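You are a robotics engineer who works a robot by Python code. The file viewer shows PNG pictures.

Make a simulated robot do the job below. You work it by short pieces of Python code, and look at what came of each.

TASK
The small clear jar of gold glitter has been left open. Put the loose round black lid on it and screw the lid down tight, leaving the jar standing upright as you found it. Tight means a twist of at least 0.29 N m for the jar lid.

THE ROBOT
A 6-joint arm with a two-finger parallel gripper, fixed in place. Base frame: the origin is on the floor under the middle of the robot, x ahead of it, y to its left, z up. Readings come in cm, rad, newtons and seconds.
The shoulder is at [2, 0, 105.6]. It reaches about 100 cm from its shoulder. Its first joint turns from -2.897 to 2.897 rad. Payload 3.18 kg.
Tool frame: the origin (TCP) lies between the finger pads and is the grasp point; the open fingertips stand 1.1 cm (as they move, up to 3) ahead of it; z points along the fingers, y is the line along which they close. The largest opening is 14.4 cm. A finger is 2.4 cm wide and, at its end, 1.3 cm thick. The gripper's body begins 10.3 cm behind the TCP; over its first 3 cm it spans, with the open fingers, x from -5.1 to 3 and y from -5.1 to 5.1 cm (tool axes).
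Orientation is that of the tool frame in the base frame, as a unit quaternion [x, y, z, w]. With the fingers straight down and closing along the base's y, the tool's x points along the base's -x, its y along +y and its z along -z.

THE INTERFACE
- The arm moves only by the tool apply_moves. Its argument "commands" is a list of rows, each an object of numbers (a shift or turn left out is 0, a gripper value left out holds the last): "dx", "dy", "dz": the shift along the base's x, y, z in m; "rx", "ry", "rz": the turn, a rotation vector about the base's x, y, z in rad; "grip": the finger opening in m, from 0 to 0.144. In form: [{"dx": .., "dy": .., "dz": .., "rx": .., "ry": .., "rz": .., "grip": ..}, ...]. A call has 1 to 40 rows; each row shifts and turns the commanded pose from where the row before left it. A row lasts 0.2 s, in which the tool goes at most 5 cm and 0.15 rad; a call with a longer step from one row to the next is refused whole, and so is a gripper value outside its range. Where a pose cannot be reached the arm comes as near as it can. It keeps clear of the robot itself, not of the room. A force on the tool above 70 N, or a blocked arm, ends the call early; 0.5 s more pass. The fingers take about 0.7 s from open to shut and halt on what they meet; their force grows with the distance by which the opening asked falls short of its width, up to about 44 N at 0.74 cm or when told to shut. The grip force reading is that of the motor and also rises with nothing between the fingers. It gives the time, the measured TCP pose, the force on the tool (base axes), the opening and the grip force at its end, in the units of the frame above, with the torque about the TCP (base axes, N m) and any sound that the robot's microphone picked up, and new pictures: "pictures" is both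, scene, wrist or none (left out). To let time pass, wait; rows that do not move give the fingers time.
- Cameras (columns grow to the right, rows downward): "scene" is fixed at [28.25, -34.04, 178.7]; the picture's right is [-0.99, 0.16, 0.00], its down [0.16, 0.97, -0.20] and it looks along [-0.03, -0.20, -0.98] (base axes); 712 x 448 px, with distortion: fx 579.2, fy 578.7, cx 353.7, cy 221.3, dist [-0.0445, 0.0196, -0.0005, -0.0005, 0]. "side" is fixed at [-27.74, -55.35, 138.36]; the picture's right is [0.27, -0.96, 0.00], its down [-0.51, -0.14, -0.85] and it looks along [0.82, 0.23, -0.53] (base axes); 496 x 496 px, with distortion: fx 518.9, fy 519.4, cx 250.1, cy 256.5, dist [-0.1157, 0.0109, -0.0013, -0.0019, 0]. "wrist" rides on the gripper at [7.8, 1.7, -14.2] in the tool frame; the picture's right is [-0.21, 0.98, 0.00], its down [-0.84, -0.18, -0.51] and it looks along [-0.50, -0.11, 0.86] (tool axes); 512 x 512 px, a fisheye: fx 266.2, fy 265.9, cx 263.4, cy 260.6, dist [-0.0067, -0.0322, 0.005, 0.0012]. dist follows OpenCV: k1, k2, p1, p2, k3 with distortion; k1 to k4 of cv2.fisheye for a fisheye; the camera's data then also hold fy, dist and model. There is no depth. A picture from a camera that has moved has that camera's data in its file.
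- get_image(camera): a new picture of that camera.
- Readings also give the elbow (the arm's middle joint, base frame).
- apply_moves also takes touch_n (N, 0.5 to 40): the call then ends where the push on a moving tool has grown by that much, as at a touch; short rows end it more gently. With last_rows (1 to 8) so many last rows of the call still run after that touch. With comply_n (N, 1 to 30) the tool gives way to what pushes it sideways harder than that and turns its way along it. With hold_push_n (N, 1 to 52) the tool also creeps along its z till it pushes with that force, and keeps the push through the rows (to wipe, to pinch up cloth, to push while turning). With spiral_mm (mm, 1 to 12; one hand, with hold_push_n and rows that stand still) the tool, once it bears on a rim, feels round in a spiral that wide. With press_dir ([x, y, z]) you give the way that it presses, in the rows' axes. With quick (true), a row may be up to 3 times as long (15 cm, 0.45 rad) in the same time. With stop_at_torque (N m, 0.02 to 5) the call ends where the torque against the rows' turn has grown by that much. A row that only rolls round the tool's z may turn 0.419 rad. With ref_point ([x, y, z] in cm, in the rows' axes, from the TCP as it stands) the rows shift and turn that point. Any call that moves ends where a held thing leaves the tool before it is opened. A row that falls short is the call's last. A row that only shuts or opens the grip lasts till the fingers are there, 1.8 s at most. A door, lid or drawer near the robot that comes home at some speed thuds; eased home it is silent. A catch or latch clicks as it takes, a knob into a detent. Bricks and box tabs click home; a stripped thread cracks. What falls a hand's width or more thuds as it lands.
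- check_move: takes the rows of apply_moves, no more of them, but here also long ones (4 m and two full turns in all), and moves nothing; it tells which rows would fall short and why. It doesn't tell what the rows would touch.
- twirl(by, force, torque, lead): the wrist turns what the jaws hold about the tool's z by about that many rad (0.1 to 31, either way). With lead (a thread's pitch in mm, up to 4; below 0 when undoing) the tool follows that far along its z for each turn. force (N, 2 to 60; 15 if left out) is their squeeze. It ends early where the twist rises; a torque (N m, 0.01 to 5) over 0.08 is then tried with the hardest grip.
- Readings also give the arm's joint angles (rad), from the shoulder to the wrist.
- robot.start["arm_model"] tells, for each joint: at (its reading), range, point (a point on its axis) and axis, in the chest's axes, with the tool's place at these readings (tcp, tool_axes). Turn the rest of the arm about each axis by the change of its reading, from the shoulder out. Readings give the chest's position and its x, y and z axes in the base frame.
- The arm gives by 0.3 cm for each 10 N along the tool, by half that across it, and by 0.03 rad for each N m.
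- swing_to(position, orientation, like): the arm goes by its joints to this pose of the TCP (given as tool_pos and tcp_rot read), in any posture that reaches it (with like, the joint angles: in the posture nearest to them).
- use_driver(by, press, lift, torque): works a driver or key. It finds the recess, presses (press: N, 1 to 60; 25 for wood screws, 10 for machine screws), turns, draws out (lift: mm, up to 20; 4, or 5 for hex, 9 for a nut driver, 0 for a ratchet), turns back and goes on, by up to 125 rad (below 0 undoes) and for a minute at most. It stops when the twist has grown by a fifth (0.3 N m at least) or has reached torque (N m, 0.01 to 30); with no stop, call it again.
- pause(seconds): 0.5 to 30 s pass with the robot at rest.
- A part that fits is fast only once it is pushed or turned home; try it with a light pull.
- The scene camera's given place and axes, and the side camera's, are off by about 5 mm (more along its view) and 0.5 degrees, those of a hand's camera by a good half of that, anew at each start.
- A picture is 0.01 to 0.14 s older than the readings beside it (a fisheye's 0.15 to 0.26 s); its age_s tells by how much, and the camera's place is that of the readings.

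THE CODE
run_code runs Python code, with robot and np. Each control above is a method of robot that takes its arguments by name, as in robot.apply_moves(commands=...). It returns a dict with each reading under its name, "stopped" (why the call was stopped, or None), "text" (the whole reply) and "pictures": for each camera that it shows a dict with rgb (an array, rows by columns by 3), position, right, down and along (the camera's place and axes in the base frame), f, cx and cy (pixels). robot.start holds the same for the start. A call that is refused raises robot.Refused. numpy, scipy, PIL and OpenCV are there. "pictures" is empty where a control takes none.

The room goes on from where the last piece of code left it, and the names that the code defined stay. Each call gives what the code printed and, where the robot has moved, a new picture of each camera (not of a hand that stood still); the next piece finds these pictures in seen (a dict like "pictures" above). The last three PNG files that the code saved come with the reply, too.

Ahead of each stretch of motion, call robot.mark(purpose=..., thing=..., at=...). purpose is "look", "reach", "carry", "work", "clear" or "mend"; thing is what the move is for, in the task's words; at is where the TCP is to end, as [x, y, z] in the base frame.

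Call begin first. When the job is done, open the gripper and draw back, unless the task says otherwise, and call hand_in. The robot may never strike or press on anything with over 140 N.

Request:
begin()

```text
The code runs in /workdir/runs/start0.
time: 0.0
tool_pos: [43.88, -1.68, 95.6]
tcp_rot: [0.0, 1.0, 0.0, 0.0]
wrist_force: [0.3, 0.0, 0.5]
torque: [-0.02, 0.01, 0.01]
grip_width: 14.37
grip_force: 0.1
joint angles: [0.045, 0.281, 0.0, 2.039, 0.0, 0.822, -0.045]
elbow: [16.52, -0.52, 142.23]
chest position: [-0.03, -0.03, 105.54]
chest axes: [[1.0, 0.0, 0.0], [0.0, 1.0, 0.0], [0.0, 0.0, 1.0]]
at 0 s; pictures: scene, wrist, side
```

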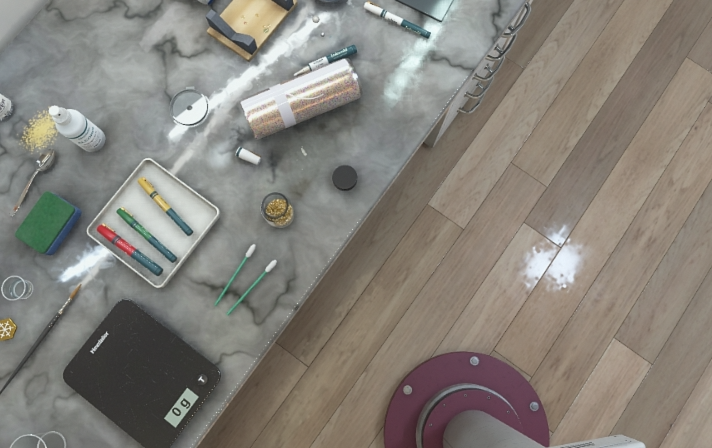

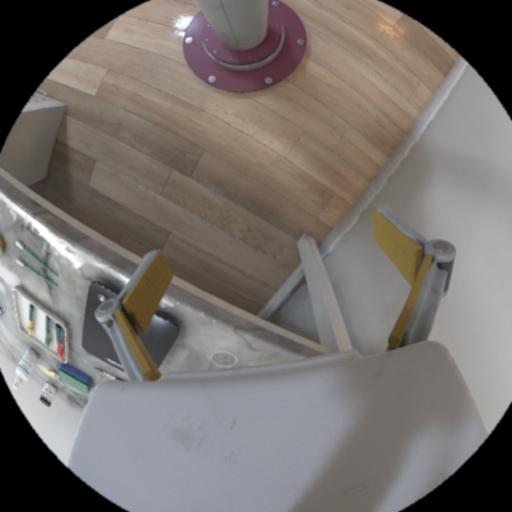

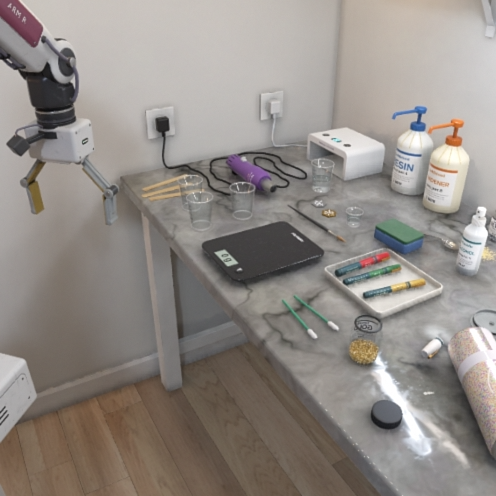

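```python
import cv2
from PIL import Image
S=robot.start
print(S.keys())
print(S['arm_model'])
for k,p in S['pictures'].items():
    print(k,{a:b for a,b in p.items() if a!='rgb'})
def crop(p,u,v,r,name,s=None):
    im=p['rgb'] if isinstance(p,dict) else p
    s=s or int(900/(2*r))
    c=Image.fromarray(np.asarray(im).astype(np.uint8)).crop((u-r,v-r,u+r,v+r)).resize((2*r*s,2*r*s),Image.BICUBIC)
    c.save(name); print(name,'origin',u-r,v-r,'scale',s)
def avg(cam,n=6):
    ps=[robot.get_image(camera=cam)['pictures'][cam] for i in range(n)]
    p=dict(ps[-1]); p['rgb']=np.mean([q['rgb'].astype(float) for q in ps],0).round().astype(np.uint8)
    return p
sc0=avg('scene'); sd0=avg('side')
crop(sc0,310,195,60,'a.png',8)
crop(sd0,375,372,70,'b.png',7)
```

```text
dict_keys(['stopped', 'text', 'time', 'tool_pos', 'tcp_rot', 'wrist_force', 'torque', 'grip_width', 'grip_force', 'joint angles', 'elbow', 'chest position', 'chest axes', 'pictures', 'arm_model'])
{'at': [0.04468, 0.2817, 0.0, 2.03785, -0.00017, 0.82222, -0.04468], 'range': [[-2.86234, 2.86234], [-1.46608, 2.05949], [0.0, 0.0], [0.03491, 2.56563], [-2.86234, 2.86234], [-2.00713, 0.95993], [-3.00197, 3.00197]], 'point': [[2.0, 0.0, -16.84], [2.0, 0.0, 0.0], [5.28, -0.15, 11.34], [16.6, -0.65, 36.73], [27.09, -1.12, 32.21], [43.83, -1.87, 16.63], [43.83, -1.87, 9.63]], 'axis': [[0.0, 0.0, -1.0], [0.0446, 0.999, 0.0], [0.0, 0.0, 0.0], [0.0446, 0.999, 0.0], [0.7318, -0.0327, -0.6807], [0.0445, 0.999, -0.0001], [-0.0001, -0.0001, -1.0]], 'slides': [False, False, False, False, False, False, False], 'tcp': [43.83, -1.87, -9.97], 'tool_axes': [[-1.0, -0.0001, 0.0001], [-0.0001, 1.0, -0.0001], [-0.0001, -0.0001, -1.0]]}
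scene {'position': array([ 28.25, -34.04, 178.7 ]), 'right': array([-0.9871,  0.16  ,  0.    ]), 'down': array([ 0.1569,  0.9677, -0.1975]), 'along': array([-0.0316, -0.195 , -0.9803]), 'f': 579.2, 'cx': 353.7, 'cy': 221.3, 'fy': 578.7, 'dist': array([-0.0445,  0.0196, -0.0005, -0.0005,  0.    ]), 'model': 'radial', 'age_s': 0.098}
wrist {'position': array([ 36.04,  -0.28, 109.7 ]), 'right': array([ 2.095e-01,  9.778e-01, -1.000e-04]), 'down': array([ 0.8433, -0.1806,  0.5061]), 'along': array([ 0.4948, -0.1061, -0.8625]), 'f': 266.2, 'cx': 263.4, 'cy': 260.6, 'fy': 265.9, 'dist': array([-0.0067, -0.0322,  0.005 ,  0.0012]), 'model': 'fisheye', 'age_s': 0.199}
side {'position': array([-27.74, -55.35, 138.36]), 'right': array([ 0.2697, -0.963 ,  0.    ]), 'down': array([-0.5105, -0.143 , -0.8479]), 'along': array([ 0.8165,  0.2287, -0.5302]), 'f': 518.9, 'cx': 250.1, 'cy': 256.5, 'fy': 519.4, 'dist': array([-0.1157,  0.0109, -0.0013, -0.0019,  0.    ]), 'model': 'radial', 'age_s': 0.075}
a.png origin 250 135 scale 8
b.png origin 305 302 scale 7
at 0 s; pictures: a.png, b.png
```

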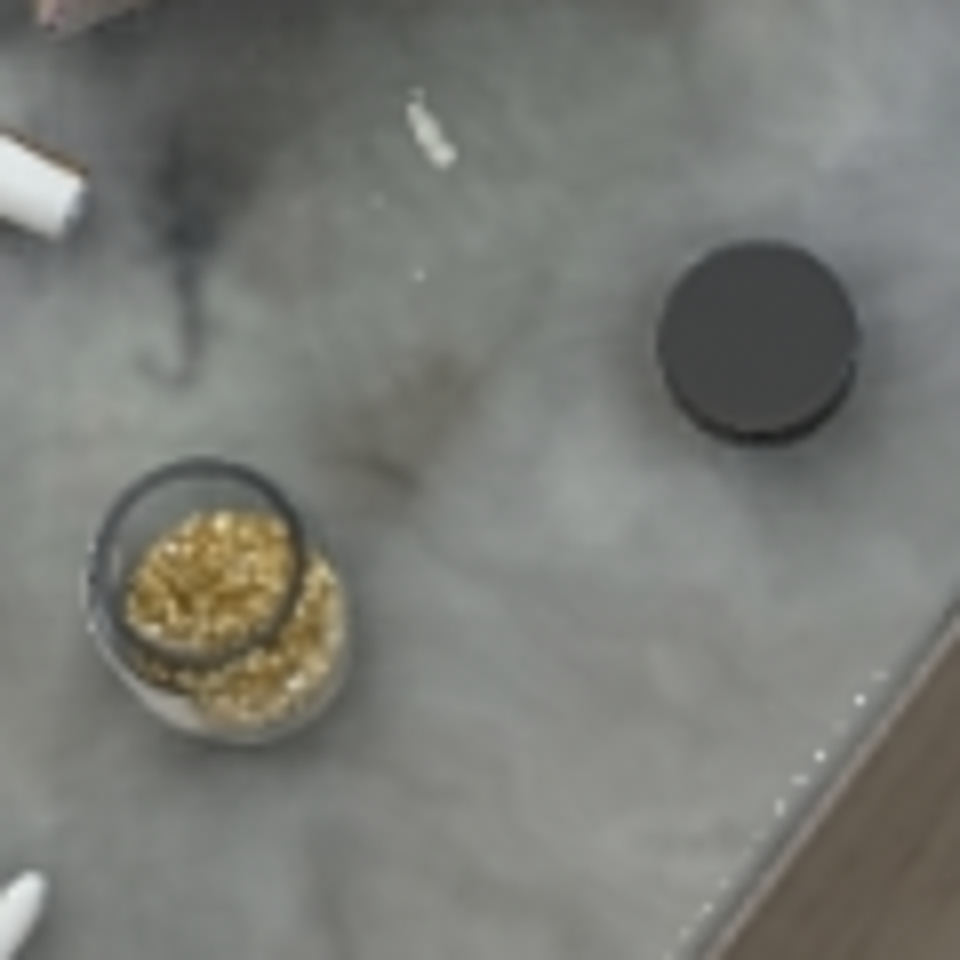

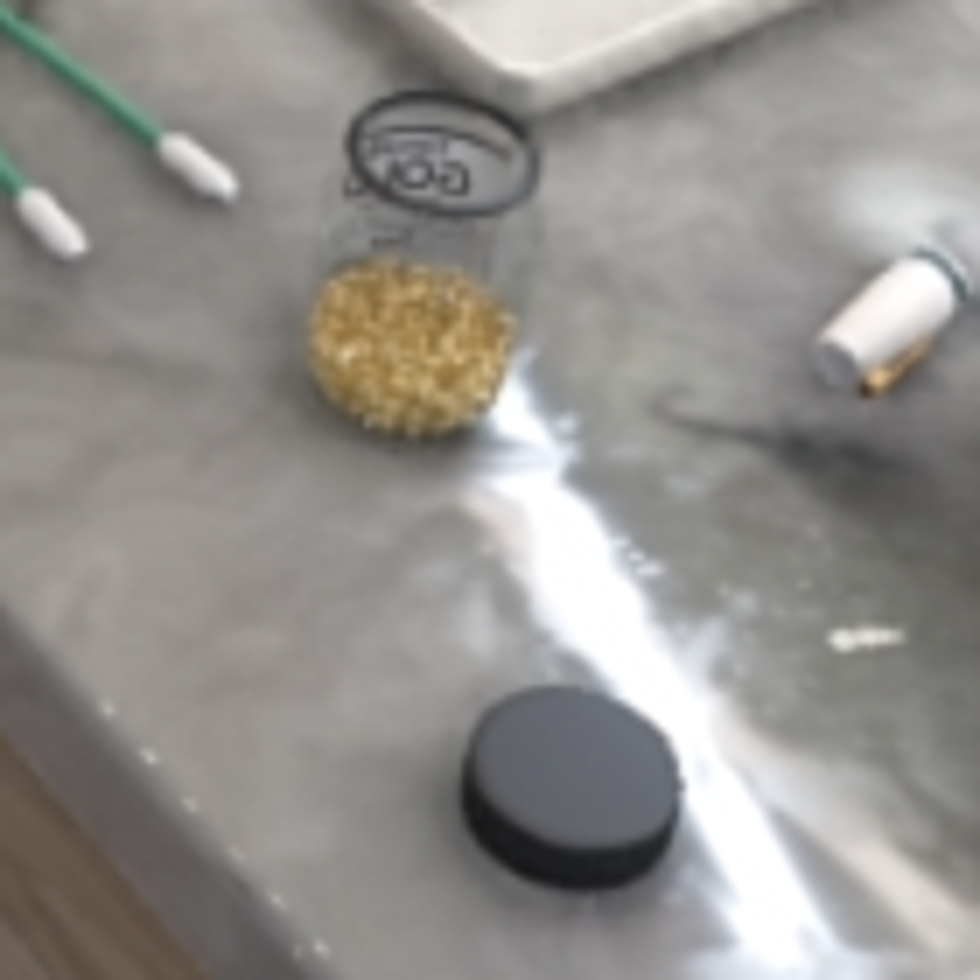

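```python
from scipy.spatial.transform import Rotation as Rot
from scipy.optimize import least_squares
def KM(p): return np.array([[p['f'],0,p['cx']],[0,p['fy'],p['cy']],[0,0,1.]])
def RM(p): return np.array([p['right'],p['down'],p['along']]).T
def ray(p,u,v):
    a=np.array([[[u,v]]],float)
    if p['model']=='fisheye': n=cv2.fisheye.undistortPoints(a,KM(p),np.array(p['dist'],float))
    else: n=cv2.undistortPoints(a,KM(p),np.array(p['dist'],float))
    d=RM(p)@np.array([n[0,0,0],n[0,0,1],1]); return np.array(p['position'],float),d/np.linalg.norm(d)
def proj(p,X):
    X=np.atleast_2d(X).astype(float); c=(X-p['position'])@RM(p)
    if p['model']=='fisheye': o,_=cv2.fisheye.projectPoints(c[:,None,:].copy(),np.zeros(3),np.zeros(3),KM(p),np.array(p['dist'],float))
    else: o,_=cv2.projectPoints(c,np.zeros(3),np.zeros(3),KM(p),np.array(p['dist'],float))
    return o[:,0]
def tri(*rs):
    A=sum(np.eye(3)-np.outer(d,d) for o,d in rs); b=sum((np.eye(3)-np.outer(d,d))@o for o,d in rs)
    X=np.linalg.solve(A,b); return X,[np.linalg.norm(np.cross(X-o,d)) for o,d in rs]
def onz(r,z): o,d=r; return o+d*(z-o[2])/d[2]
A=lambda x,y:(250+x/8-.5,135+y/8-.5)
B=lambda x,y:(305+x/7-.5,302+y/7-.5)
np.set_printoptions(precision=3,suppress=True)
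for n,a,b in [('lid',(759,336),(575,767)),('rim',(200,561),(444,154)),('base',(243,637),(408,365)),('mark',(430,135),(862,638))]:
    print(n,tri(ray(sc0,*A(*a)),ray(sd0,*B(*b))))
print(tri(ray(sc0,215,305),ray(sd0,295,295)),tri(ray(sc0,228,314),ray(sd0,283,300)))
Image.fromarray(sc0['rgb']).resize((1424,896),Image.BICUBIC).save('a.png')
Image.fromarray(sd0['rgb']).resize((992,992),Image.BICUBIC).save('b.png')
wr0=avg('wrist')
Image.fromarray(wr0['rgb']).resize((1024,1024),Image.BICUBIC).save('c.png')
```

```text
lid (array([ 25.372, -61.07 ,  81.512]), [np.float64(0.4059200620631664), np.float64(0.4059200620631571)])
rim (array([ 37.458, -56.618,  87.083]), [np.float64(0.4275283087929192), np.float64(0.4275283087929215)])
base (array([ 37.428, -56.493,  80.733]), [np.float64(0.3272309281826723), np.float64(0.32723092818266525)])
mark (array([ 31.834, -67.137,  80.203]), [np.float64(0.4506668784012549), np.float64(0.45066687840126374)])
(array([ 50.279, -42.667,  80.794]), [np.float64(0.4087057473451947), np.float64(0.4087057473452032)]) (array([ 48.308, -40.825,  80.678]), [np.float64(0.42813793613735407), np.float64(0.42813793613737167)])
at 0 s; pictures: a.png, b.png, c.png
```

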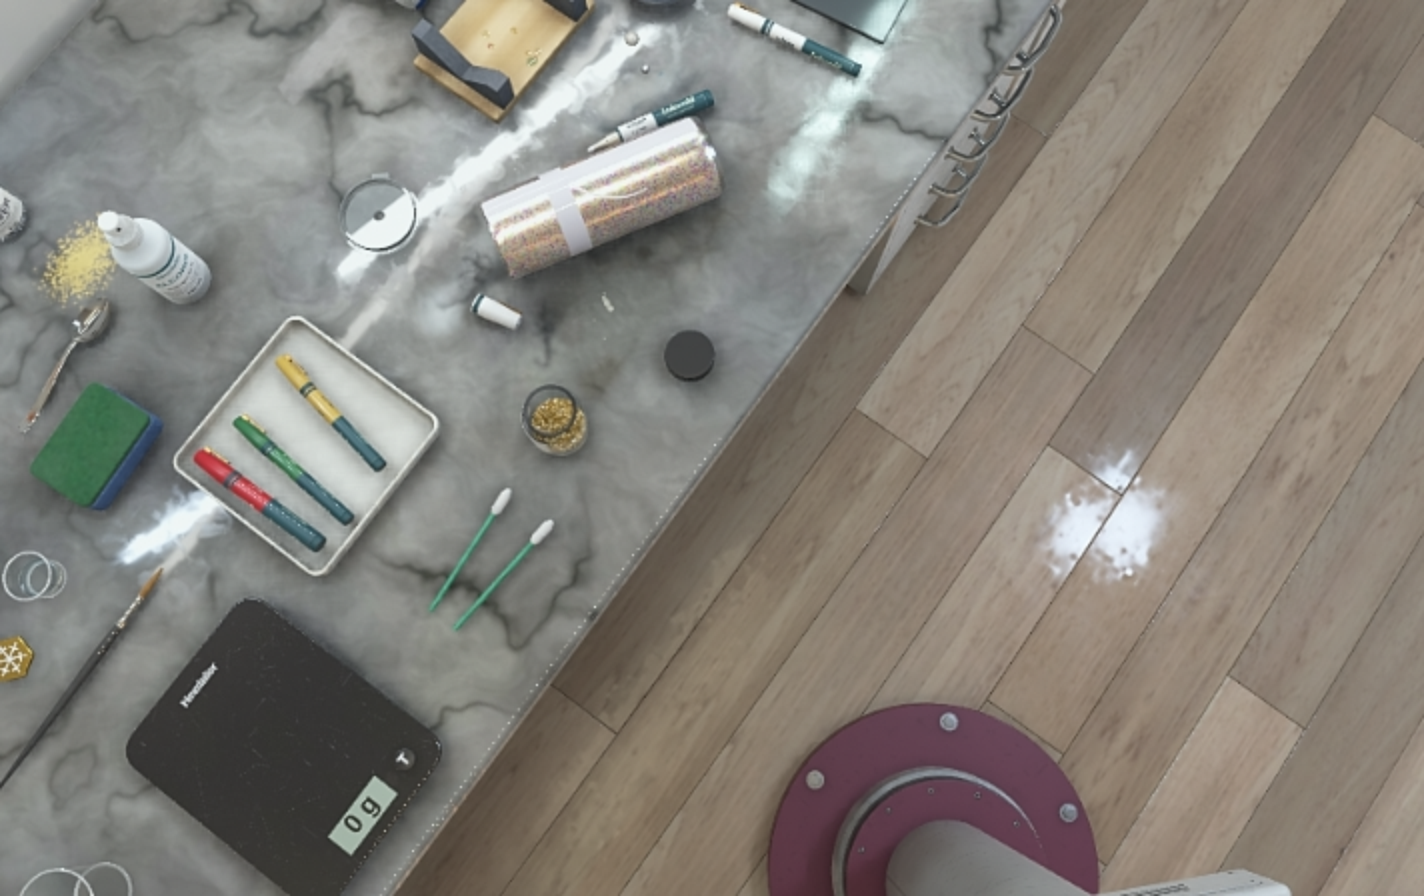

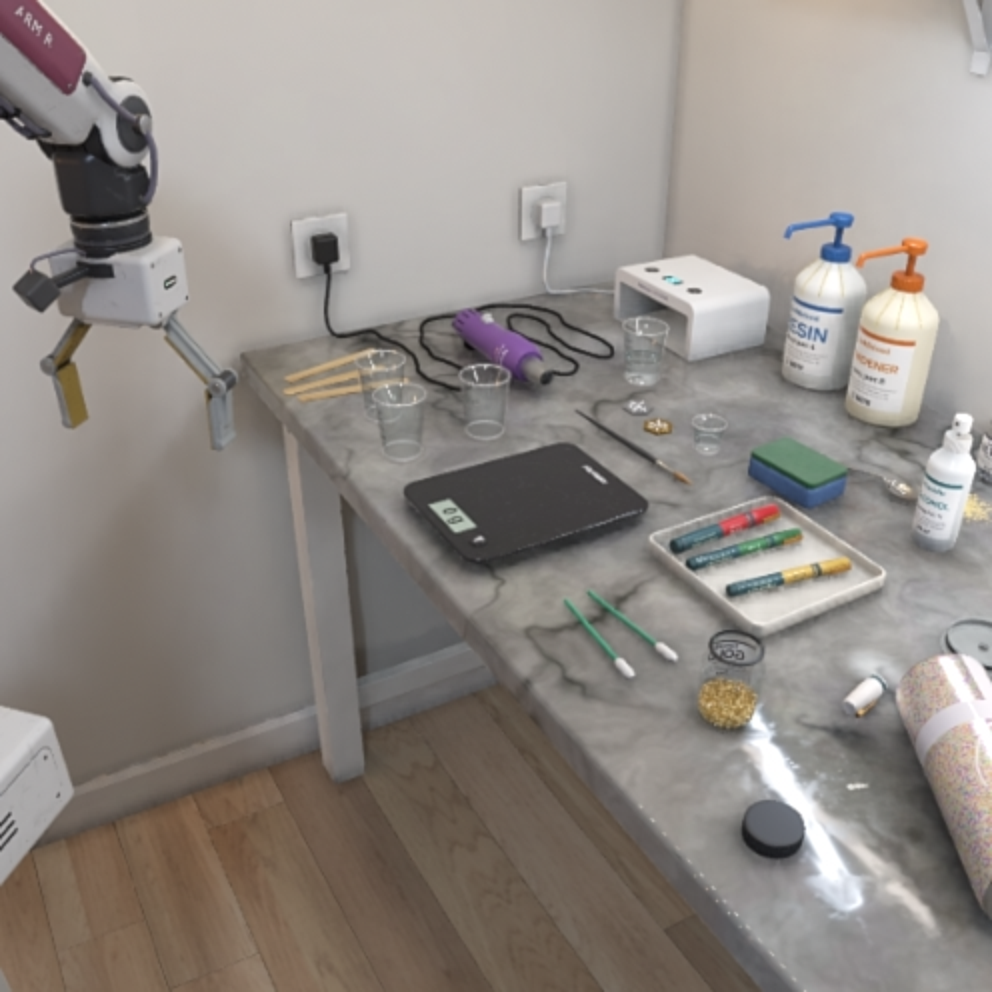

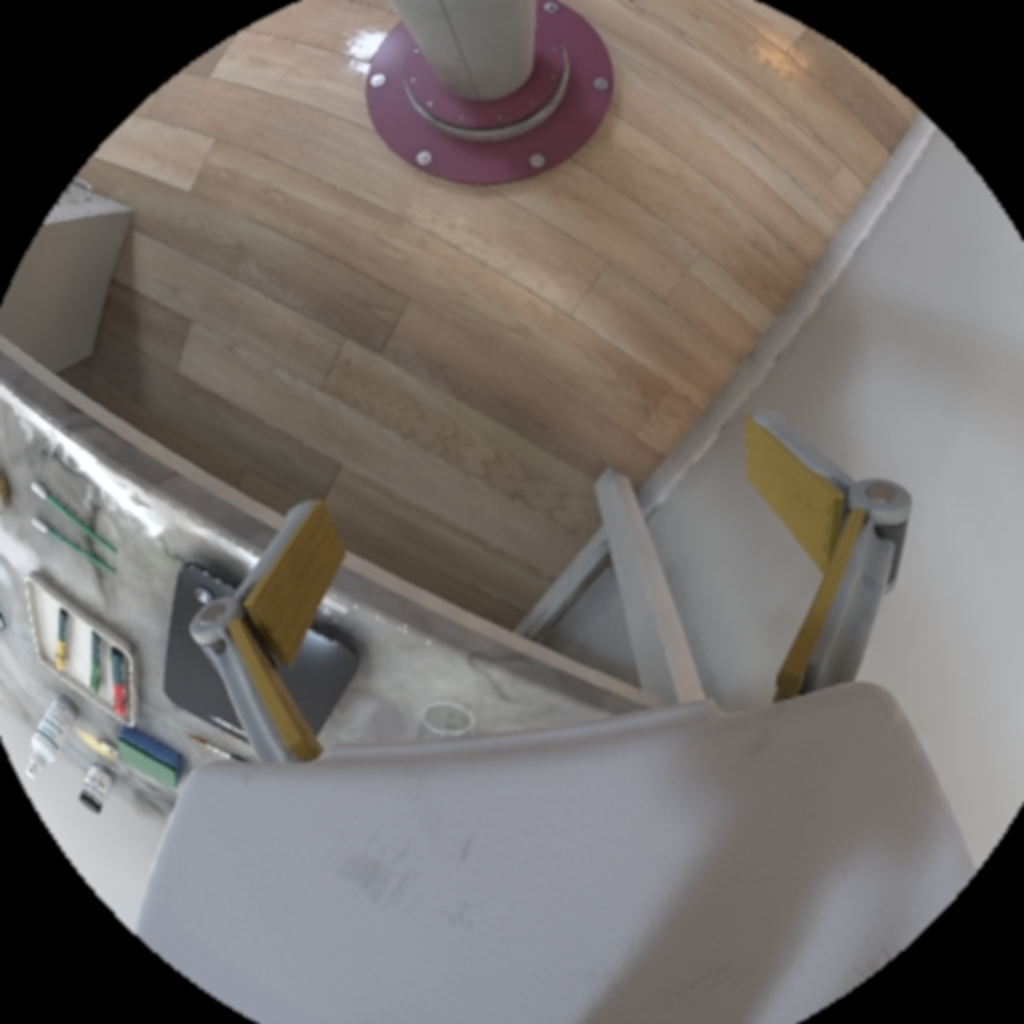

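```python
R0=Rot.from_quat([0,1,0,0])
cmd={'p':np.array(S['tool_pos'],float),'R':R0,'g':0.144}
def prof(n,ramp=3):
    w=np.array([min(1,(i+.7)/ramp,(n-i-.3)/ramp) for i in range(n)]); return w/w.sum()
def rows_to(p,R=None,g=None,vmax=4.6,wmax=0.14,nmin=2):
    d=(np.array(p,float)-cmd['p']); R=cmd['R'] if R is None else R
    rv=(R*cmd['R'].inv()).as_rotvec()
    n=nmin
    while prof(n).max()*np.linalg.norm(d)>vmax or prof(n).max()*np.linalg.norm(rv)>wmax: n+=1
    rows=[];c=0
    for w in prof(n):
        c+=w
        r=dict(zip(['dx','dy','dz','rx','ry','rz'],map(float,np.r_[d*w/100,rv*w])))
        if g is not None: r['grip']=float(np.clip(cmd['g']+(g-cmd['g'])*c,0,.144))
        rows.append(r)
    return rows
def go(p,R=None,g=None,vmax=4.6,wmax=.14,**kw):
    rows=rows_to(p,R,g,vmax,wmax)
    r=robot.apply_moves(commands=rows,**kw)
    cmd['p']=np.array(p,float)
    if R is not None: cmd['R']=R
    if g is not None: cmd['g']=g
    print(r['text']); return r
Yaw=lambda a: Rot.from_rotvec([0,0,a])*R0
T=[25.4,-61.1,91.5]
print(robot.check_move(commands=rows_to(T,Yaw(np.pi/2),.07))['text'])
robot.mark(purpose='reach',thing='black lid',at=T)
r1=go(T,Yaw(np.pi/2),.07)
wr1=avg('wrist'); sd1=avg('side'); sc1=avg('scene')
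Image.fromarray(wr1['rgb']).resize((1024,1024),Image.BICUBIC).save('c.png')
crop(sd1,385,350,90,'b.png',5)
```

```text
would fall short: row 14, 15, 16 (row 14: joint 5 at its end (1 is at the shoulder); short by 4.4 cm and 0.105 rad; no clear posture reaches the last pose from here; it does with the tool turned by [0.0, -0.262, 0.0] rad about the base axes)
time: 3.2
tool_pos: [28.7, -50.14, 92.24]
tcp_rot: [-0.598, 0.802, -0.002, -0.002]
wrist_force: [-0.1, -0.2, 0.3]
torque: [-0.01, 0.03, -0.01]
grip_width: 7.92
grip_force: 0.0
joint angles: [1.08, 0.648, 0.0, 1.522, -0.002, 0.967, -2.36]
elbow: [14.63, -23.58, 134.9]
out of reach, approached as far as the arm can: row 14 (row 14: joint 5 at its end (1 is at the shoulder); short by 4.4 cm and 0.105 rad)
joints allow a turn about the tool's z of: [5.236, -0.524]
chest position: [-0.03, -0.03, 105.54]
chest axes: [[1.0, -0.0001, 0.0], [0.0001, 1.0, 0.0], [0.0, 0.0, 1.0]]
b.png origin 295 260 scale 5
at 3 s; pictures: scene, wrist, side, c.png, b.png
```

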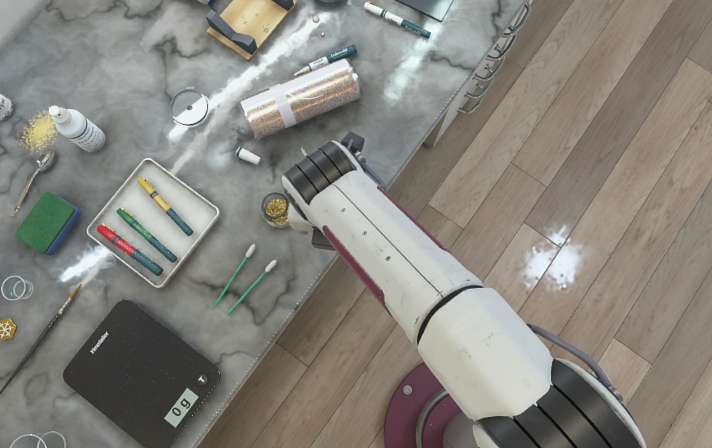

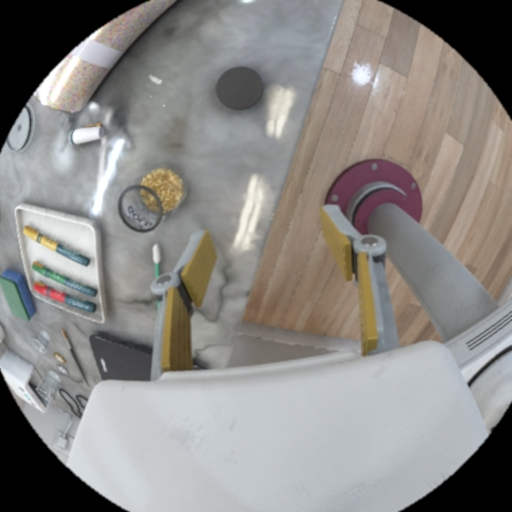

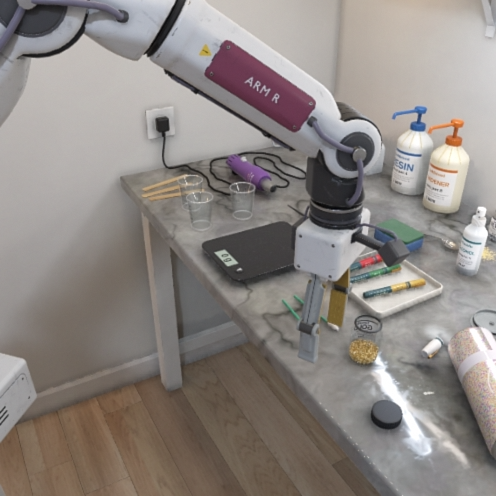

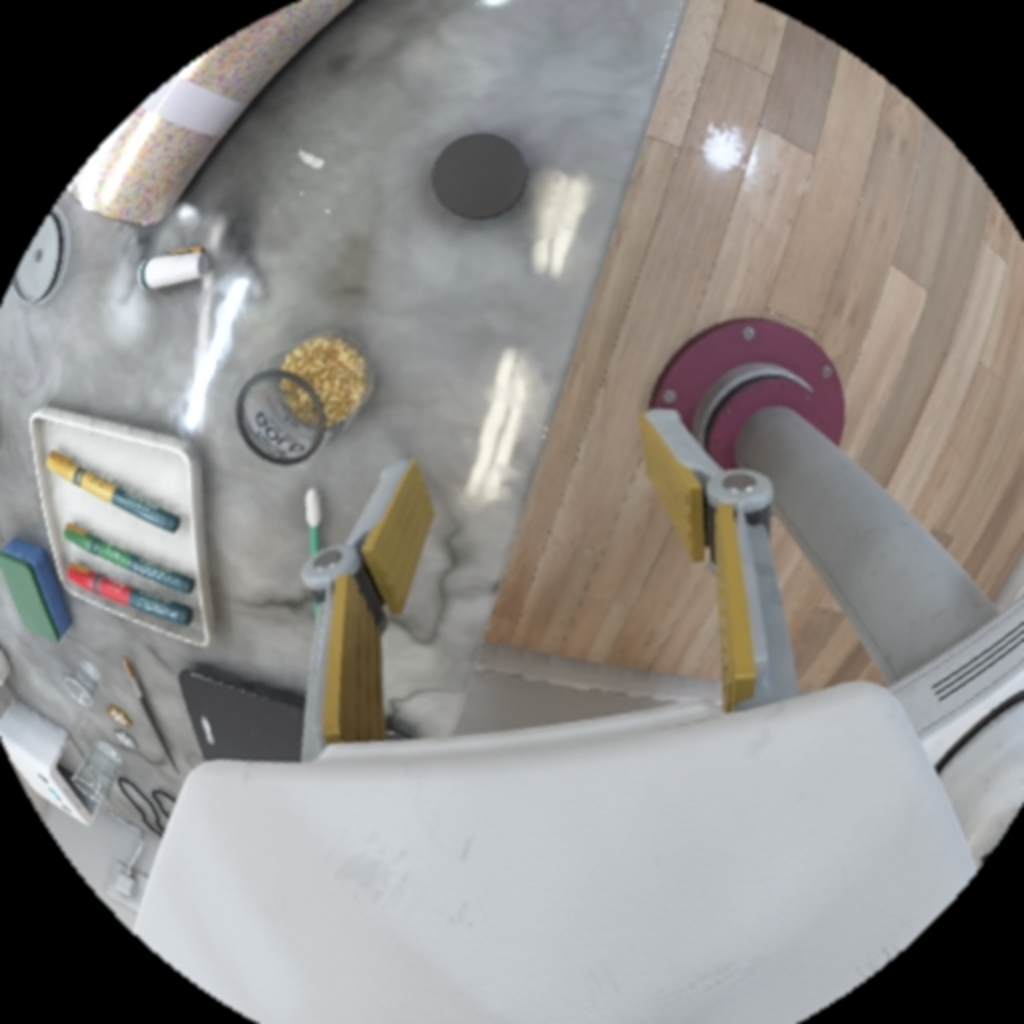

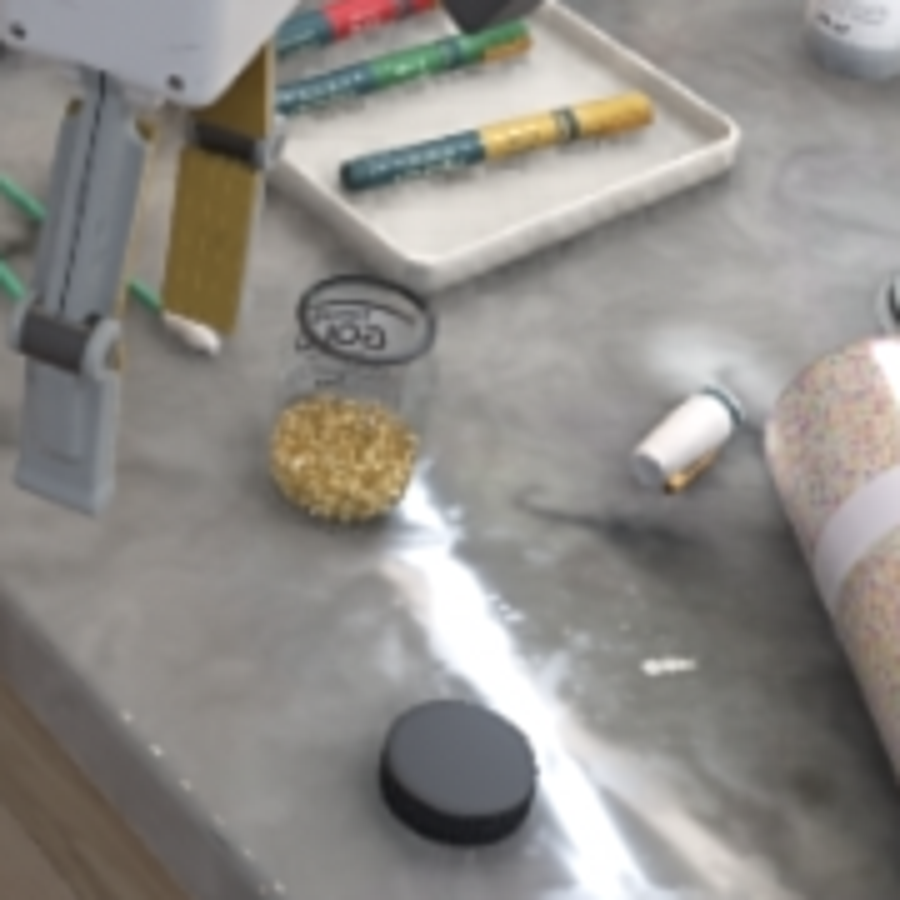

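```python
M=S['arm_model']
def fk(q):
    P=np.array(M['tcp'],float); Rm=np.array(M['tool_axes']).T
    for i in reversed(range(7)):
        ax=np.array(M['axis'][i],float)
        if not ax.any(): continue
        r=Rot.from_rotvec(ax/np.linalg.norm(ax)*(q[i]-M['at'][i])); pt=np.array(M['point'][i])
        P=pt+r.apply(P-pt); Rm=r.as_matrix()@Rm
    return P+np.array(S['chest position']),Rot.from_matrix(Rm)
def ik(p,R,q0):
    def f(x):
        q=np.r_[x[:2],0,x[2:]]; P,Q=fk(q); return np.r_[P-p,50*(Q*R.inv()).as_rotvec()]
    s=least_squares(f,np.delete(q0,2)); return np.r_[s.x[:2],0,s.x[2:]],s.cost
q1=np.array(r1['joint angles']); print(fk(q1)[0],r1['tool_pos'])
for n,xy in [('lid',(25.4,-61.1)),('jar',(37.45,-56.6))]:
    for z in [82,83,84,86,88,89,90,91,92]:
        print(n,z,ik(np.r_[xy,z],Yaw(1.4),q1))
print('flip',ik(np.r_[37.45,-56.6,90],Yaw(1.4),np.array([1,.8,0,1.2,3.1,-1.1,0.7])))
```

```text
[ 28.738 -50.207  92.185] [28.7, -50.14, 92.24]
lid 82 (array([ 1.204,  0.996,  0.   ,  1.151, -0.   ,  0.995, -2.604]), np.float64(2.91010673653443e-28))
lid 83 (array([ 1.204,  0.982,  0.   ,  1.147, -0.   ,  1.012, -2.604]), np.float64(3.1126973722717376e-28))
lid 84 (array([ 1.204,  0.969,  0.   ,  1.143, -0.   ,  1.029, -2.604]), np.float64(5.315291427829989e-28))
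lid 86 (array([ 1.204,  0.944,  0.   ,  1.132, -0.   ,  1.066, -2.604]), np.float64(6.385685406585255e-28))
lid 88 (array([ 1.204,  0.921,  0.   ,  1.117, -0.   ,  1.104, -2.604]), np.float64(1.0064313709986625e-27))
lid 89 (array([ 1.204,  0.91 ,  0.   ,  1.108, -0.   ,  1.124, -2.604]), np.float64(3.532450639955812e-28))
lid 90 (array([ 1.204,  0.899,  0.   ,  1.097, -0.   ,  1.145, -2.604]), np.float64(1.222467311442652e-27))
lid 91 (array([ 1.204,  0.89 ,  0.   ,  1.086, -0.   ,  1.166, -2.604]), np.float64(3.6242662861782194e-28))
lid 92 (array([ 1.204,  0.881,  0.   ,  1.074, -0.   ,  1.187, -2.604]), np.float64(6.390333221050581e-28))
jar 82 (array([ 1.011,  1.036,  0.   ,  1.064, -0.   ,  1.041, -2.411]), np.float64(2.6911281980750438e-28))
jar 83 (array([ 1.011,  1.023,  0.   ,  1.061, -0.   ,  1.058, -2.411]), np.float64(7.570025474700629e-28))
jar 84 (array([ 1.011,  1.01 ,  0.   ,  1.056, -0.   ,  1.075, -2.411]), np.float64(6.497265865960465e-28))
jar 86 (array([ 1.011,  0.986,  0.   ,  1.044, -0.   ,  1.112, -2.411]), np.float64(8.692586171247911e-29))
jar 88 (array([ 1.011,  0.964,  0.   ,  1.028, -0.   ,  1.15 , -2.411]), np.float64(5.5636990960856075e-28))
jar 89 (array([ 1.011,  0.953,  0.   ,  1.018, -0.   ,  1.17 , -2.411]), np.float64(8.196830444023115e-28))
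jar 90 (array([ 1.011,  0.944,  0.   ,  1.007, -0.   ,  1.191, -2.411]), np.float64(1.3412229038332286e-27))
jar 91 (array([ 1.011,  0.935,  0.   ,  0.995, -0.   ,  1.212, -2.411]), np.float64(6.42498635902619e-28))
jar 92 (array([ 1.011,  0.926,  0.   ,  0.981, -0.   ,  1.234, -2.411]), np.float64(1.902867360997912e-27))
flip (array([ 1.011,  0.944,  0.   ,  1.007,  3.142, -1.19 ,  0.731]), np.float64(5.367614037979733e-27))
at 3 s; pictures: none, as the robot has not moved
```

```python
def Lean(az,al):
    # tool z leans by al toward azimuth az (base), closing axis level, camera on the near side
    return Rot.from_rotvec([0,0,az])*Rot.from_rotvec([0,-al,0])*R0
print(Lean(0,.3).as_matrix())
rng=np.array(M['range'])
def ok(q,m=0.01): 
    i=[0,1,3,4,5,6]; return np.all(q[i]>rng[i,0]+m) and np.all(q[i]<rng[i,1]-m)
azj=np.arctan2(-56.6,35.45); print(azj)
for zc in [87,88.8]:
  for al in [.15,.2,.25,.3,.35,.4,.5,.6,.8]:
    good=[]
    for ph in np.arange(0,2.2,.03):
        R=Lean(azj+ph,al); p=np.array([37.45,-56.6,zc])-R.apply([0,0,2.5])
        q,c=ik(p,R,np.array([1,.8,0,1.2,0,.8,-ph]))
        if ok(q) and c<1e-6: good.append((ph,q))
        else: break
    print(zc,al,good[-1] if good else None)
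e=[onz(ray(sc0,*u),80.2) for u in [(297,305),(358,221),(440,112)]]; print(e)
t=(e[2]-e[0])[:2]; t/=np.linalg.norm(t); n=np.array([-t[1],t[0]]); print(n,n@(e[0][:2]-[2,0]))
crop(wr1,190,150,100,'a.png',5)
crop(wr1,280,280,125,'b.png',4)
crop(wr0,280,290,180,'c.png',3)
```

```text
[[-0.955  0.     0.296]
 [ 0.     1.     0.   ]
 [-0.296  0.    -0.955]]
-1.011244706366622
87 0.15 (np.float64(0.6), array([ 1.05 ,  0.845,  0.   ,  1.234,  0.11 ,  0.945, -0.698]))
87 0.2 (np.float64(0.87), array([ 1.081,  0.847,  0.   ,  1.238,  0.199,  0.947, -1.047]))
87 0.25 (np.float64(0.99), array([ 1.106,  0.848,  0.   ,  1.246,  0.273,  0.947, -1.234]))
87 0.3 (np.float64(1.05), array([ 1.129,  0.848,  0.   ,  1.258,  0.343,  0.943, -1.358]))
87 0.35 (np.float64(1.08), array([ 1.152,  0.847,  0.   ,  1.275,  0.411,  0.936, -1.453]))
87 0.4 (np.float64(1.1099999999999999), array([ 1.174,  0.851,  0.   ,  1.286,  0.479,  0.939, -1.546]))
87 0.5 (np.float64(1.14), array([ 1.216,  0.859,  0.   ,  1.311,  0.613,  0.948, -1.704]))
87 0.6 (np.float64(1.1099999999999999), array([ 1.253,  0.856,  0.   ,  1.369,  0.759,  0.928, -1.825]))
87 0.8 (np.float64(1.05), array([ 1.321,  0.867,  0.   ,  1.478,  1.06 ,  0.934, -2.088]))
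88.8 0.15 (np.float64(0.36), array([ 1.035,  0.811,  0.   ,  1.244,  0.069,  0.948, -0.42 ]))
88.8 0.2 (np.float64(0.75), array([ 1.074,  0.812,  0.   ,  1.25 ,  0.178,  0.948, -0.907]))
88.8 0.25 (np.float64(0.8999999999999999), array([ 1.101,  0.813,  0.   ,  1.259,  0.258,  0.946, -1.128]))
88.8 0.3 (np.float64(0.99), array([ 1.126,  0.815,  0.   ,  1.268,  0.331,  0.948, -1.284]))
88.8 0.35 (np.float64(1.02), array([ 1.148,  0.811,  0.   ,  1.29 ,  0.401,  0.935, -1.38 ]))
88.8 0.4 (np.float64(1.05), array([ 1.17 ,  0.812,  0.   ,  1.306,  0.471,  0.931, -1.476]))
88.8 0.5 (np.float64(1.08), array([ 1.212,  0.815,  0.   ,  1.34 ,  0.611,  0.929, -1.64 ]))
88.8 0.6 (np.float64(1.08), array([ 1.251,  0.819,  0.   ,  1.384,  0.753,  0.927, -1.783]))
88.8 0.8 (np.float64(1.02), array([ 1.319,  0.826,  0.   ,  1.502,  1.063,  0.922, -2.055]))
[array([ 36.829, -40.924,  80.2  ]), array([ 24.33 , -53.567,  80.2  ]), array([  6.441, -71.051,  80.2  ])]
[ 0.704 -0.71 ] 53.58388400626912
a.png origin 90 50 scale 5
b.png origin 155 155 scale 4
c.png origin 100 110 scale 3
at 3 s; pictures: a.png, b.png, c.png
```

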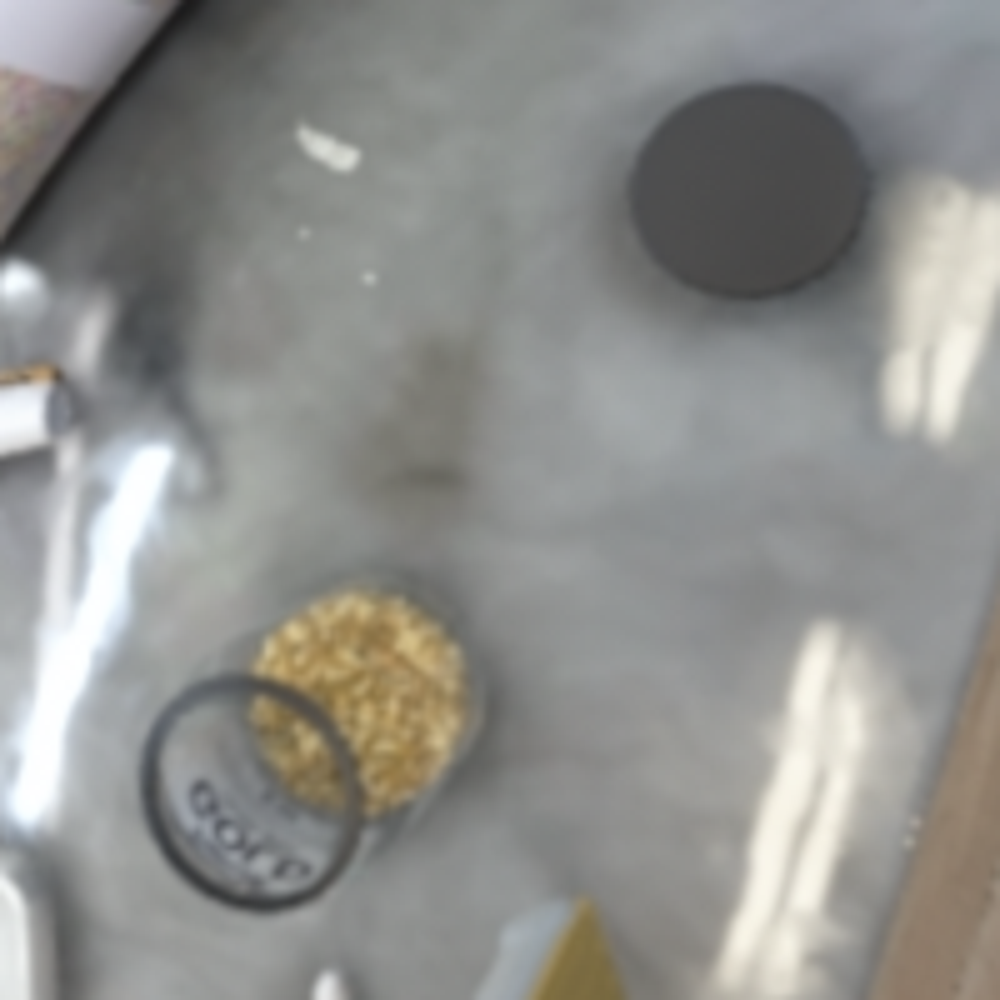

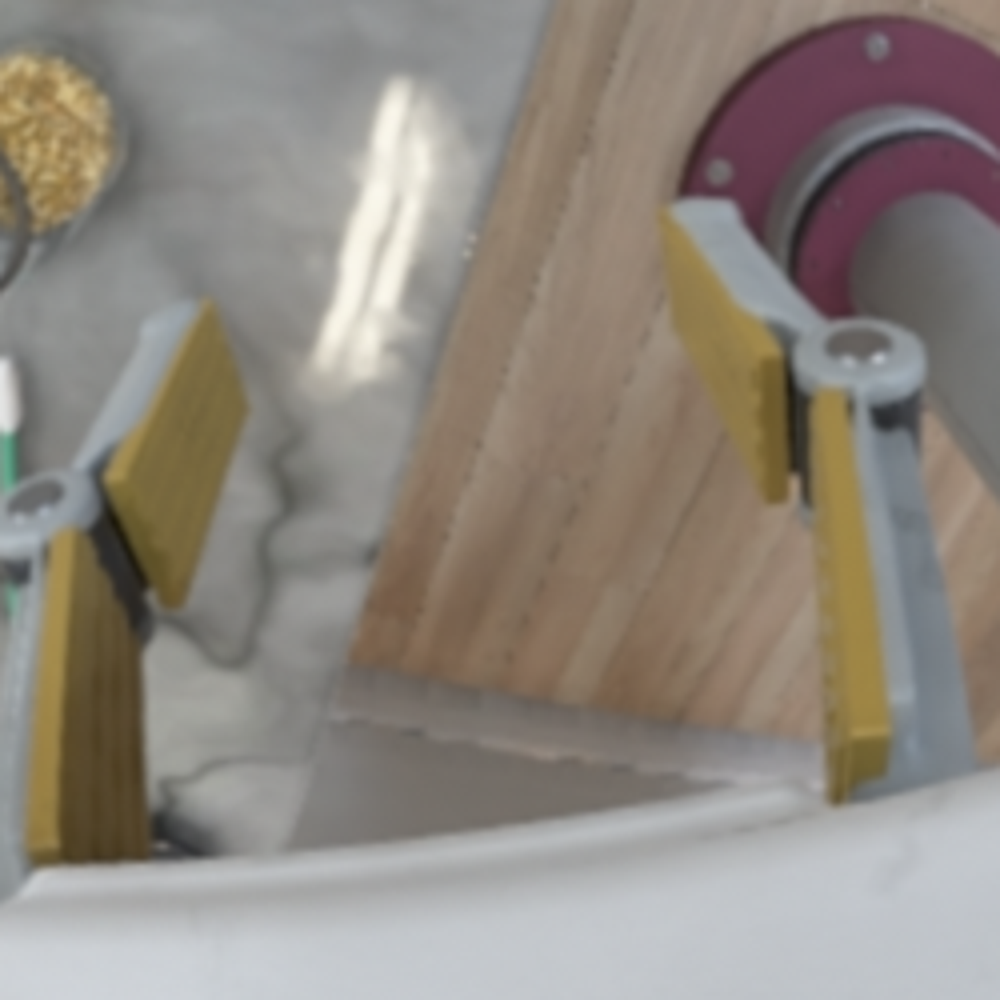

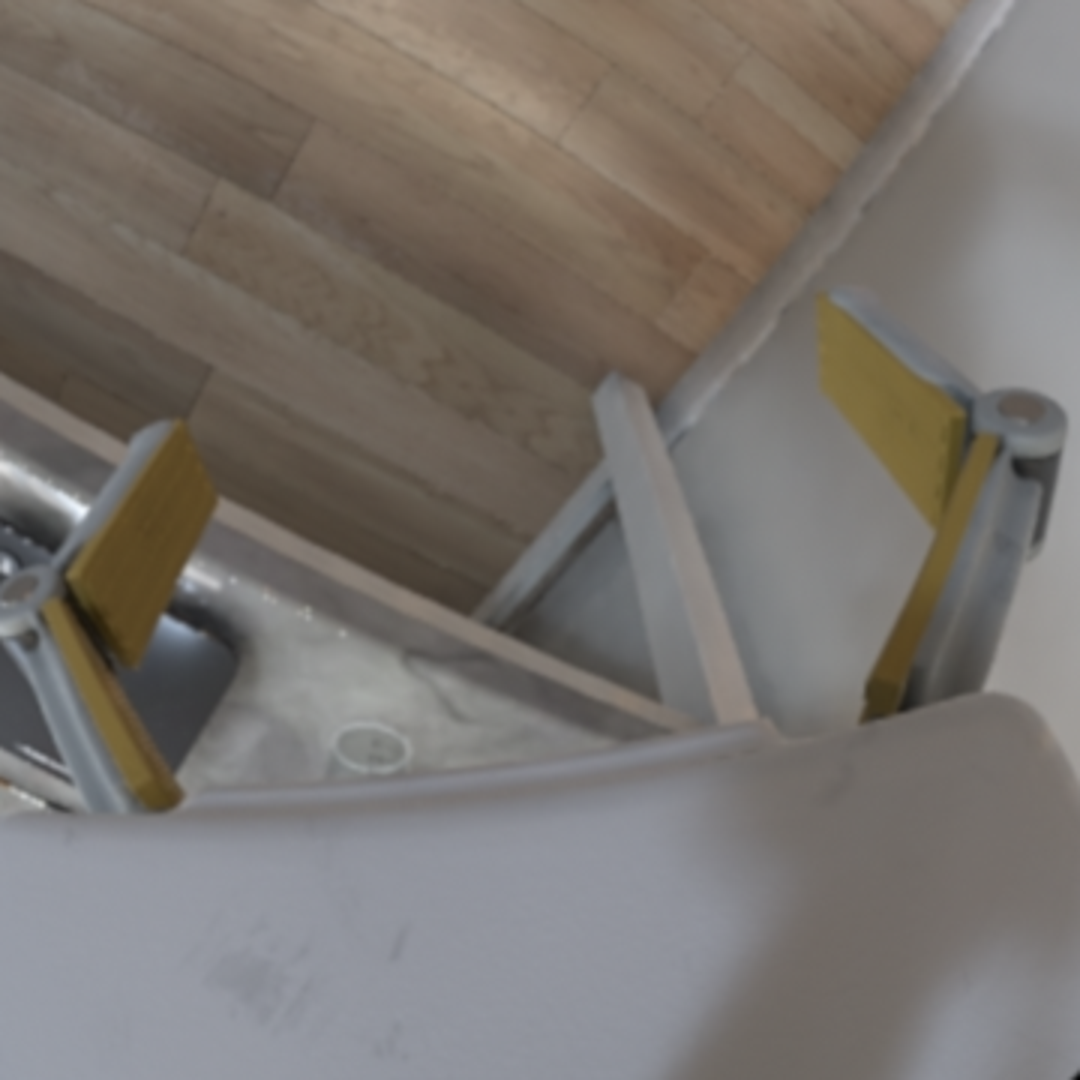

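```python
from scipy.ndimage import map_coordinates, gaussian_filter, gaussian_filter1d
def adj(p,e):
    q=dict(p); Rm=RM(p); q['position']=np.array(p['position'])+Rm@e[:3]
    R2=Rm@Rot.from_rotvec(e[3:]).as_matrix(); q['right'],q['down'],q['along']=R2.T; return q
def circ(c,r,n=48):
    t=np.linspace(0,2*np.pi,n,endpoint=False); return np.array(c)+np.c_[r*np.cos(t),r*np.sin(t),0*t]
def edges(p,uv,mode,w=2.5):
    g=p['rgb'].astype(float).mean(2) if mode!='ridge' else p['rgb'][...,0].astype(float)
    tn=np.roll(uv,-1,0)-np.roll(uv,1,0); nn=np.c_[tn[:,1],-tn[:,0]]; nn/=np.linalg.norm(nn,axis=1)[:,None]
    nn*=np.sign(((uv-uv.mean(0))*nn).sum(1))[:,None]
    s=np.arange(-w,w+.01,.1); out=[]
    for a,n in zip(uv,nn):
        P=a+s[:,None]*n; v=map_coordinates(g,[P[:,1],P[:,0]],order=3)
        k=np.argmin(v) if mode=='ridge' else np.argmax(np.gradient(v))
        if 1<k<len(s)-2: out.append(P[k])
    return np.array(out)
def hull(p,c,r,h,n=48):
    u=np.r_[proj(p,circ(c,r,120)),proj(p,circ(np.array(c)-[0,0,h],r,120))]
    from scipy.spatial import ConvexHull
    return u,ConvexHull(u)
def hullpts(p,c,r,h):
    u,H=hull(p,c,r,h); return u[H.vertices][::2]
def hres(p,c,r,h,pts):
    u,H=hull(p,c,r,h); return (pts@H.equations[:,:2].T+H.equations[:,2]).max(1)
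W1=lambda x,y:(90+x/5-.5,50+y/5-.5)
def eobs(p,ctr,z,r,h,mode,w=2.5):
    c=onz(ray(p,*ctr),z); return edges(p,hullpts(p,c,r,h),mode,w)
lidobs=[('sc',sc0,eobs(sc0,A(759,336),81.5,2.17,1.4,'edge')),('sd',sd0,eobs(sd0,B(575,767),81.5,2.17,1.4,'edge')),('wr',wr1,eobs(wr1,W1(749,190),81.5,2.17,1.4,'edge'))]
rimobs=[('sc',sc0,eobs(sc0,A(200,561),87.1,2.0,0,'ridge')),('sd',sd0,eobs(sd0,B(444,154),87.1,2.0,0,'ridge')),('wr',wr1,eobs(wr1,W1(252,794),87.1,2.0,0,'ridge'))]
pts=[[('sc',sc0,A(419,274)),('wr',wr1,W1(369,278))],[('sc',sc0,A(377,202)),('wr',wr1,W1(304,233))],
     [('sc',sc0,A(430,135)),('wr',wr1,W1(329,149)),('sd',sd0,B(864,638))]]
F1=lambda x,y:(155+x/4-.5,155+y/4-.5); F0=lambda x,y:(100+x/3-.5,110+y/3-.5)
fing=[(wr1,r1,[F1(*a) for a in [(211,298),(249,405),(122,485),(182,606),(660,208),(672,325),(762,345),(767,503)]]),
      (wr0,S,[F0(*a) for a in [(185,420),(218,497),(78,580),(138,668),(818,296),(821,388),(952,415),(935,530)]])]
def t2b(r,X): return Rot.from_quat(r['tcp_rot']).apply(X)+np.array(r['tool_pos'])
H2=lambda x,y:(x/2-.5,y/2-.5)
free=[[('sc',sc0,H2(815,779)),('wr',wr1,H2(670,397)),('wr',wr0,H2(424,158))],
      [('sc',sc0,H2(949,721)),('wr',wr1,H2(749,333)),('wr',wr0,H2(378,80))],
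      [('sc',sc0,H2(1068,812)),('wr',wr1,H2(827,372))],
      [('sc',sc0,H2(501,501)),('wr',wr1,H2(313,508)),('sd',sd0,B(198,167))],
      [('sc',sc0,H2(542,532)),('sd',sd0,B(52,222))]]
for f in free: print(tri(*[ray(p,*u) for k,p,u in f]))
def unpack(x): return dict(sc=x[:6],sd=x[6:12],wr=x[12:18]),x[18:23],x[23:27],x[27:31]
def res(x,verbose=False):
    E,L,J,Fp=unpack(x); o=[]
    o.append(np.r_[E['sc']/[.5,.5,.8,.009,.009,.009],E['sd']/[.5,.5,.8,.009,.009,.009],E['wr']/[.25,.25,.35,.005,.005,.005]])
    for k,p,u in lidobs: o.append(hres(adj(p,E[k]),L[:3],L[3],L[4],u)/.8)
    for k,p,u in rimobs: o.append(hres(adj(p,E[k]),J[:3],J[3],0,u)/.8)
    for f in pts+free:
        qs=[(adj(p,E[k]),u) for k,p,u in f]; rs=[ray(q,*u) for q,u in qs]; X,_=tri(*rs)
        ws=[(q['f']/np.linalg.norm(X-q['position']))**2 for q,u in qs]
        Am=sum(w*(np.eye(3)-np.outer(d,d)) for w,(a,d) in zip(ws,rs)); b=sum(w*(np.eye(3)-np.outer(d,d))@a for w,(a,d) in zip(ws,rs)); X=np.linalg.solve(Am,b)
        o.append(np.concatenate([(proj(q,X)[0]-u)/.5 for q,u in qs]))
        if any(f is g for g in pts): o.append(np.array([(X[2]-(L[2]-L[4]))/.15]))
        if verbose: print(X)
    for i,(p,r,u) in enumerate(fing):
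        w=r['grip_width']/2; zt=Fp[i]; a=Fp[3]
        X=[[sx*a,sy*w,z] for sy in(-1,1) for z in (zt,zt-Fp[2]) for sx in (1,-1)]
        o.append(((proj(adj(p,E['wr']),t2b(r,X))-u)/.8).ravel())
    o.append(np.array([(Fp[1]-1.1)/.1,(Fp[3]-1.2)/.1]))
    if verbose: print([round(float(np.sqrt(np.mean(a**2))),2) for a in o])
    return np.concatenate(o)
x0=np.r_[np.zeros(18),25.4,-61.1,81.5,2.17,1.4,37.45,-56.6,87.1,2.0,2.7,1.1,4.5,1.2]
def solve(x0):
    s=least_squares(res,x0,loss='soft_l1',x_scale='jac'); res(s.x,True); print(unpack(s.x)); print('sd',np.sqrt(np.diag(np.linalg.inv(s.jac.T@s.jac)))[12:]); return s.x
X=solve(x0)
```

```text
(array([ 14.421, -16.352,   2.433]), [np.float64(0.839566413963207), np.float64(0.12620056297287605), np.float64(0.7165197215425383)])
(array([ -6.87 , -21.544,   2.154]), [np.float64(0.8043618442682242), np.float64(0.23336039020592664), np.float64(0.7273965057842271)])
(array([-21.085,  -6.402,   3.323]), [np.float64(0.5797316399813506), np.float64(0.5797316399813507)])
(array([ 43.129, -50.875,  80.759]), [np.float64(0.5858736601106173), np.float64(0.28464017248388573), np.float64(0.4628115339537156)])
(array([ 40.136, -47.726,  80.931]), [np.float64(0.4690695735169577), np.float64(0.46906957351696715)])
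[ 32.702 -63.672  79.863]
[ 33.414 -65.529  79.633]
[ 32.03  -66.848  79.614]
[ 14.19  -15.547   2.271]
[ -7.197 -20.786   1.768]
[-22.13   -5.222   2.394]
[ 43.41  -50.371  80.034]
[ 40.228 -47.217  80.104]
[0.72, 0.24, 0.18, 0.34, 0.34, 0.15, 0.3, 0.45, 1.02, 0.41, 0.51, 0.18, 0.64, 0.23, 0.22, 0.09, 0.24, 0.01, 2.19, 1.26, 0.76]
({'sc': array([-0.007,  0.308, -0.401, -0.005,  0.002, -0.015]), 'sd': array([-0.086,  0.083,  0.301, -0.006, -0.001, -0.012]), 'wr': array([ 0.012,  0.345,  0.128, -0.001,  0.001,  0.006])}, array([ 25.468, -60.78 ,  80.935,   2.191,   1.225]), array([ 37.626, -56.126,  86.374,   2.041]), array([2.659, 1.108, 5.736, 1.093]))
sd [0.048 0.075 0.105 0.003 0.002 0.003 0.048 0.064 0.246 0.021 0.074 0.108
 0.036 0.213 0.018 0.115 0.097 0.067 0.02 ]
at 3 s; pictures: none, as the robot has not moved
```

```python
def exactR(p):
    # tool orientation from the hand camera's axes (more digits than tcp_rot)
    return Rot.from_matrix(RM(p)@RM(wr0).T)*Rot.from_quat(S['tcp_rot'])
cmd['p']=np.array(r1['tool_pos']); cmd['R']=Rot.from_quat(r1['tcp_rot']); cmd['g']=.079
AL=.25; AZ0=azj+.82
Rg=Lean(AZ0,AL)
G=np.array([.2,0,2.75])
T=np.array([25.47,-60.78,84.0])-Rg.apply(G)
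print(T,ik(T,Rg,np.array([1,.8,0,1.2,0,.8,-1])))
rows=rows_to(T,Rg,.062)
ck=robot.check_move(commands=rows); print(ck)
if 'would fall short' not in ck['text']:
    robot.mark(purpose='reach',thing='black lid',at=T.tolist())
    r2=go(T,Rg,.062)
    wr2=avg('wrist'); sd2=avg('side'); sc2=avg('scene')
    print((Rot.from_quat(r2['tcp_rot'])*Rg.inv()).as_rotvec())
    crop(wr2,280,260,125,'a.png',4)
    crop(sd2,385,370,70,'b.png',7)
```

```text
[ 24.992 -60.688  86.714] (array([ 1.299,  0.845,  0.   ,  1.34 ,  0.295,  0.864, -1.29 ]), np.float64(5.263346278580836e-28))
{'stopped': None, 'text': 'every row is in reach', 'every row is in reach': '', 'pictures': {}}
time: 6.6
tool_pos: [25.01, -60.62, 86.7]
tcp_rot: [0.097, 0.988, -0.012, 0.122]
wrist_force: [0.4, 0.5, -0.1]
torque: [-0.02, -0.01, 0.02]
grip_width: 6.34
grip_force: 0.1
joint angles: [1.297, 0.845, 0.0, 1.342, 0.288, 0.86, -1.278]
elbow: [10.75, -30.88, 128.81]
joints allow a turn about the tool's z of: [4.189, -1.745]
chest position: [-0.03, -0.03, 105.54]
chest axes: [[1.0, 0.0, 0.0], [0.0, 1.0, 0.0], [0.0, 0.0, 1.0]]
[ 0.001  0.004 -0.004]
a.png origin 155 135 scale 4
b.png origin 315 300 scale 7
at 7 s; pictures: scene, wrist, side, a.png, b.png
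```

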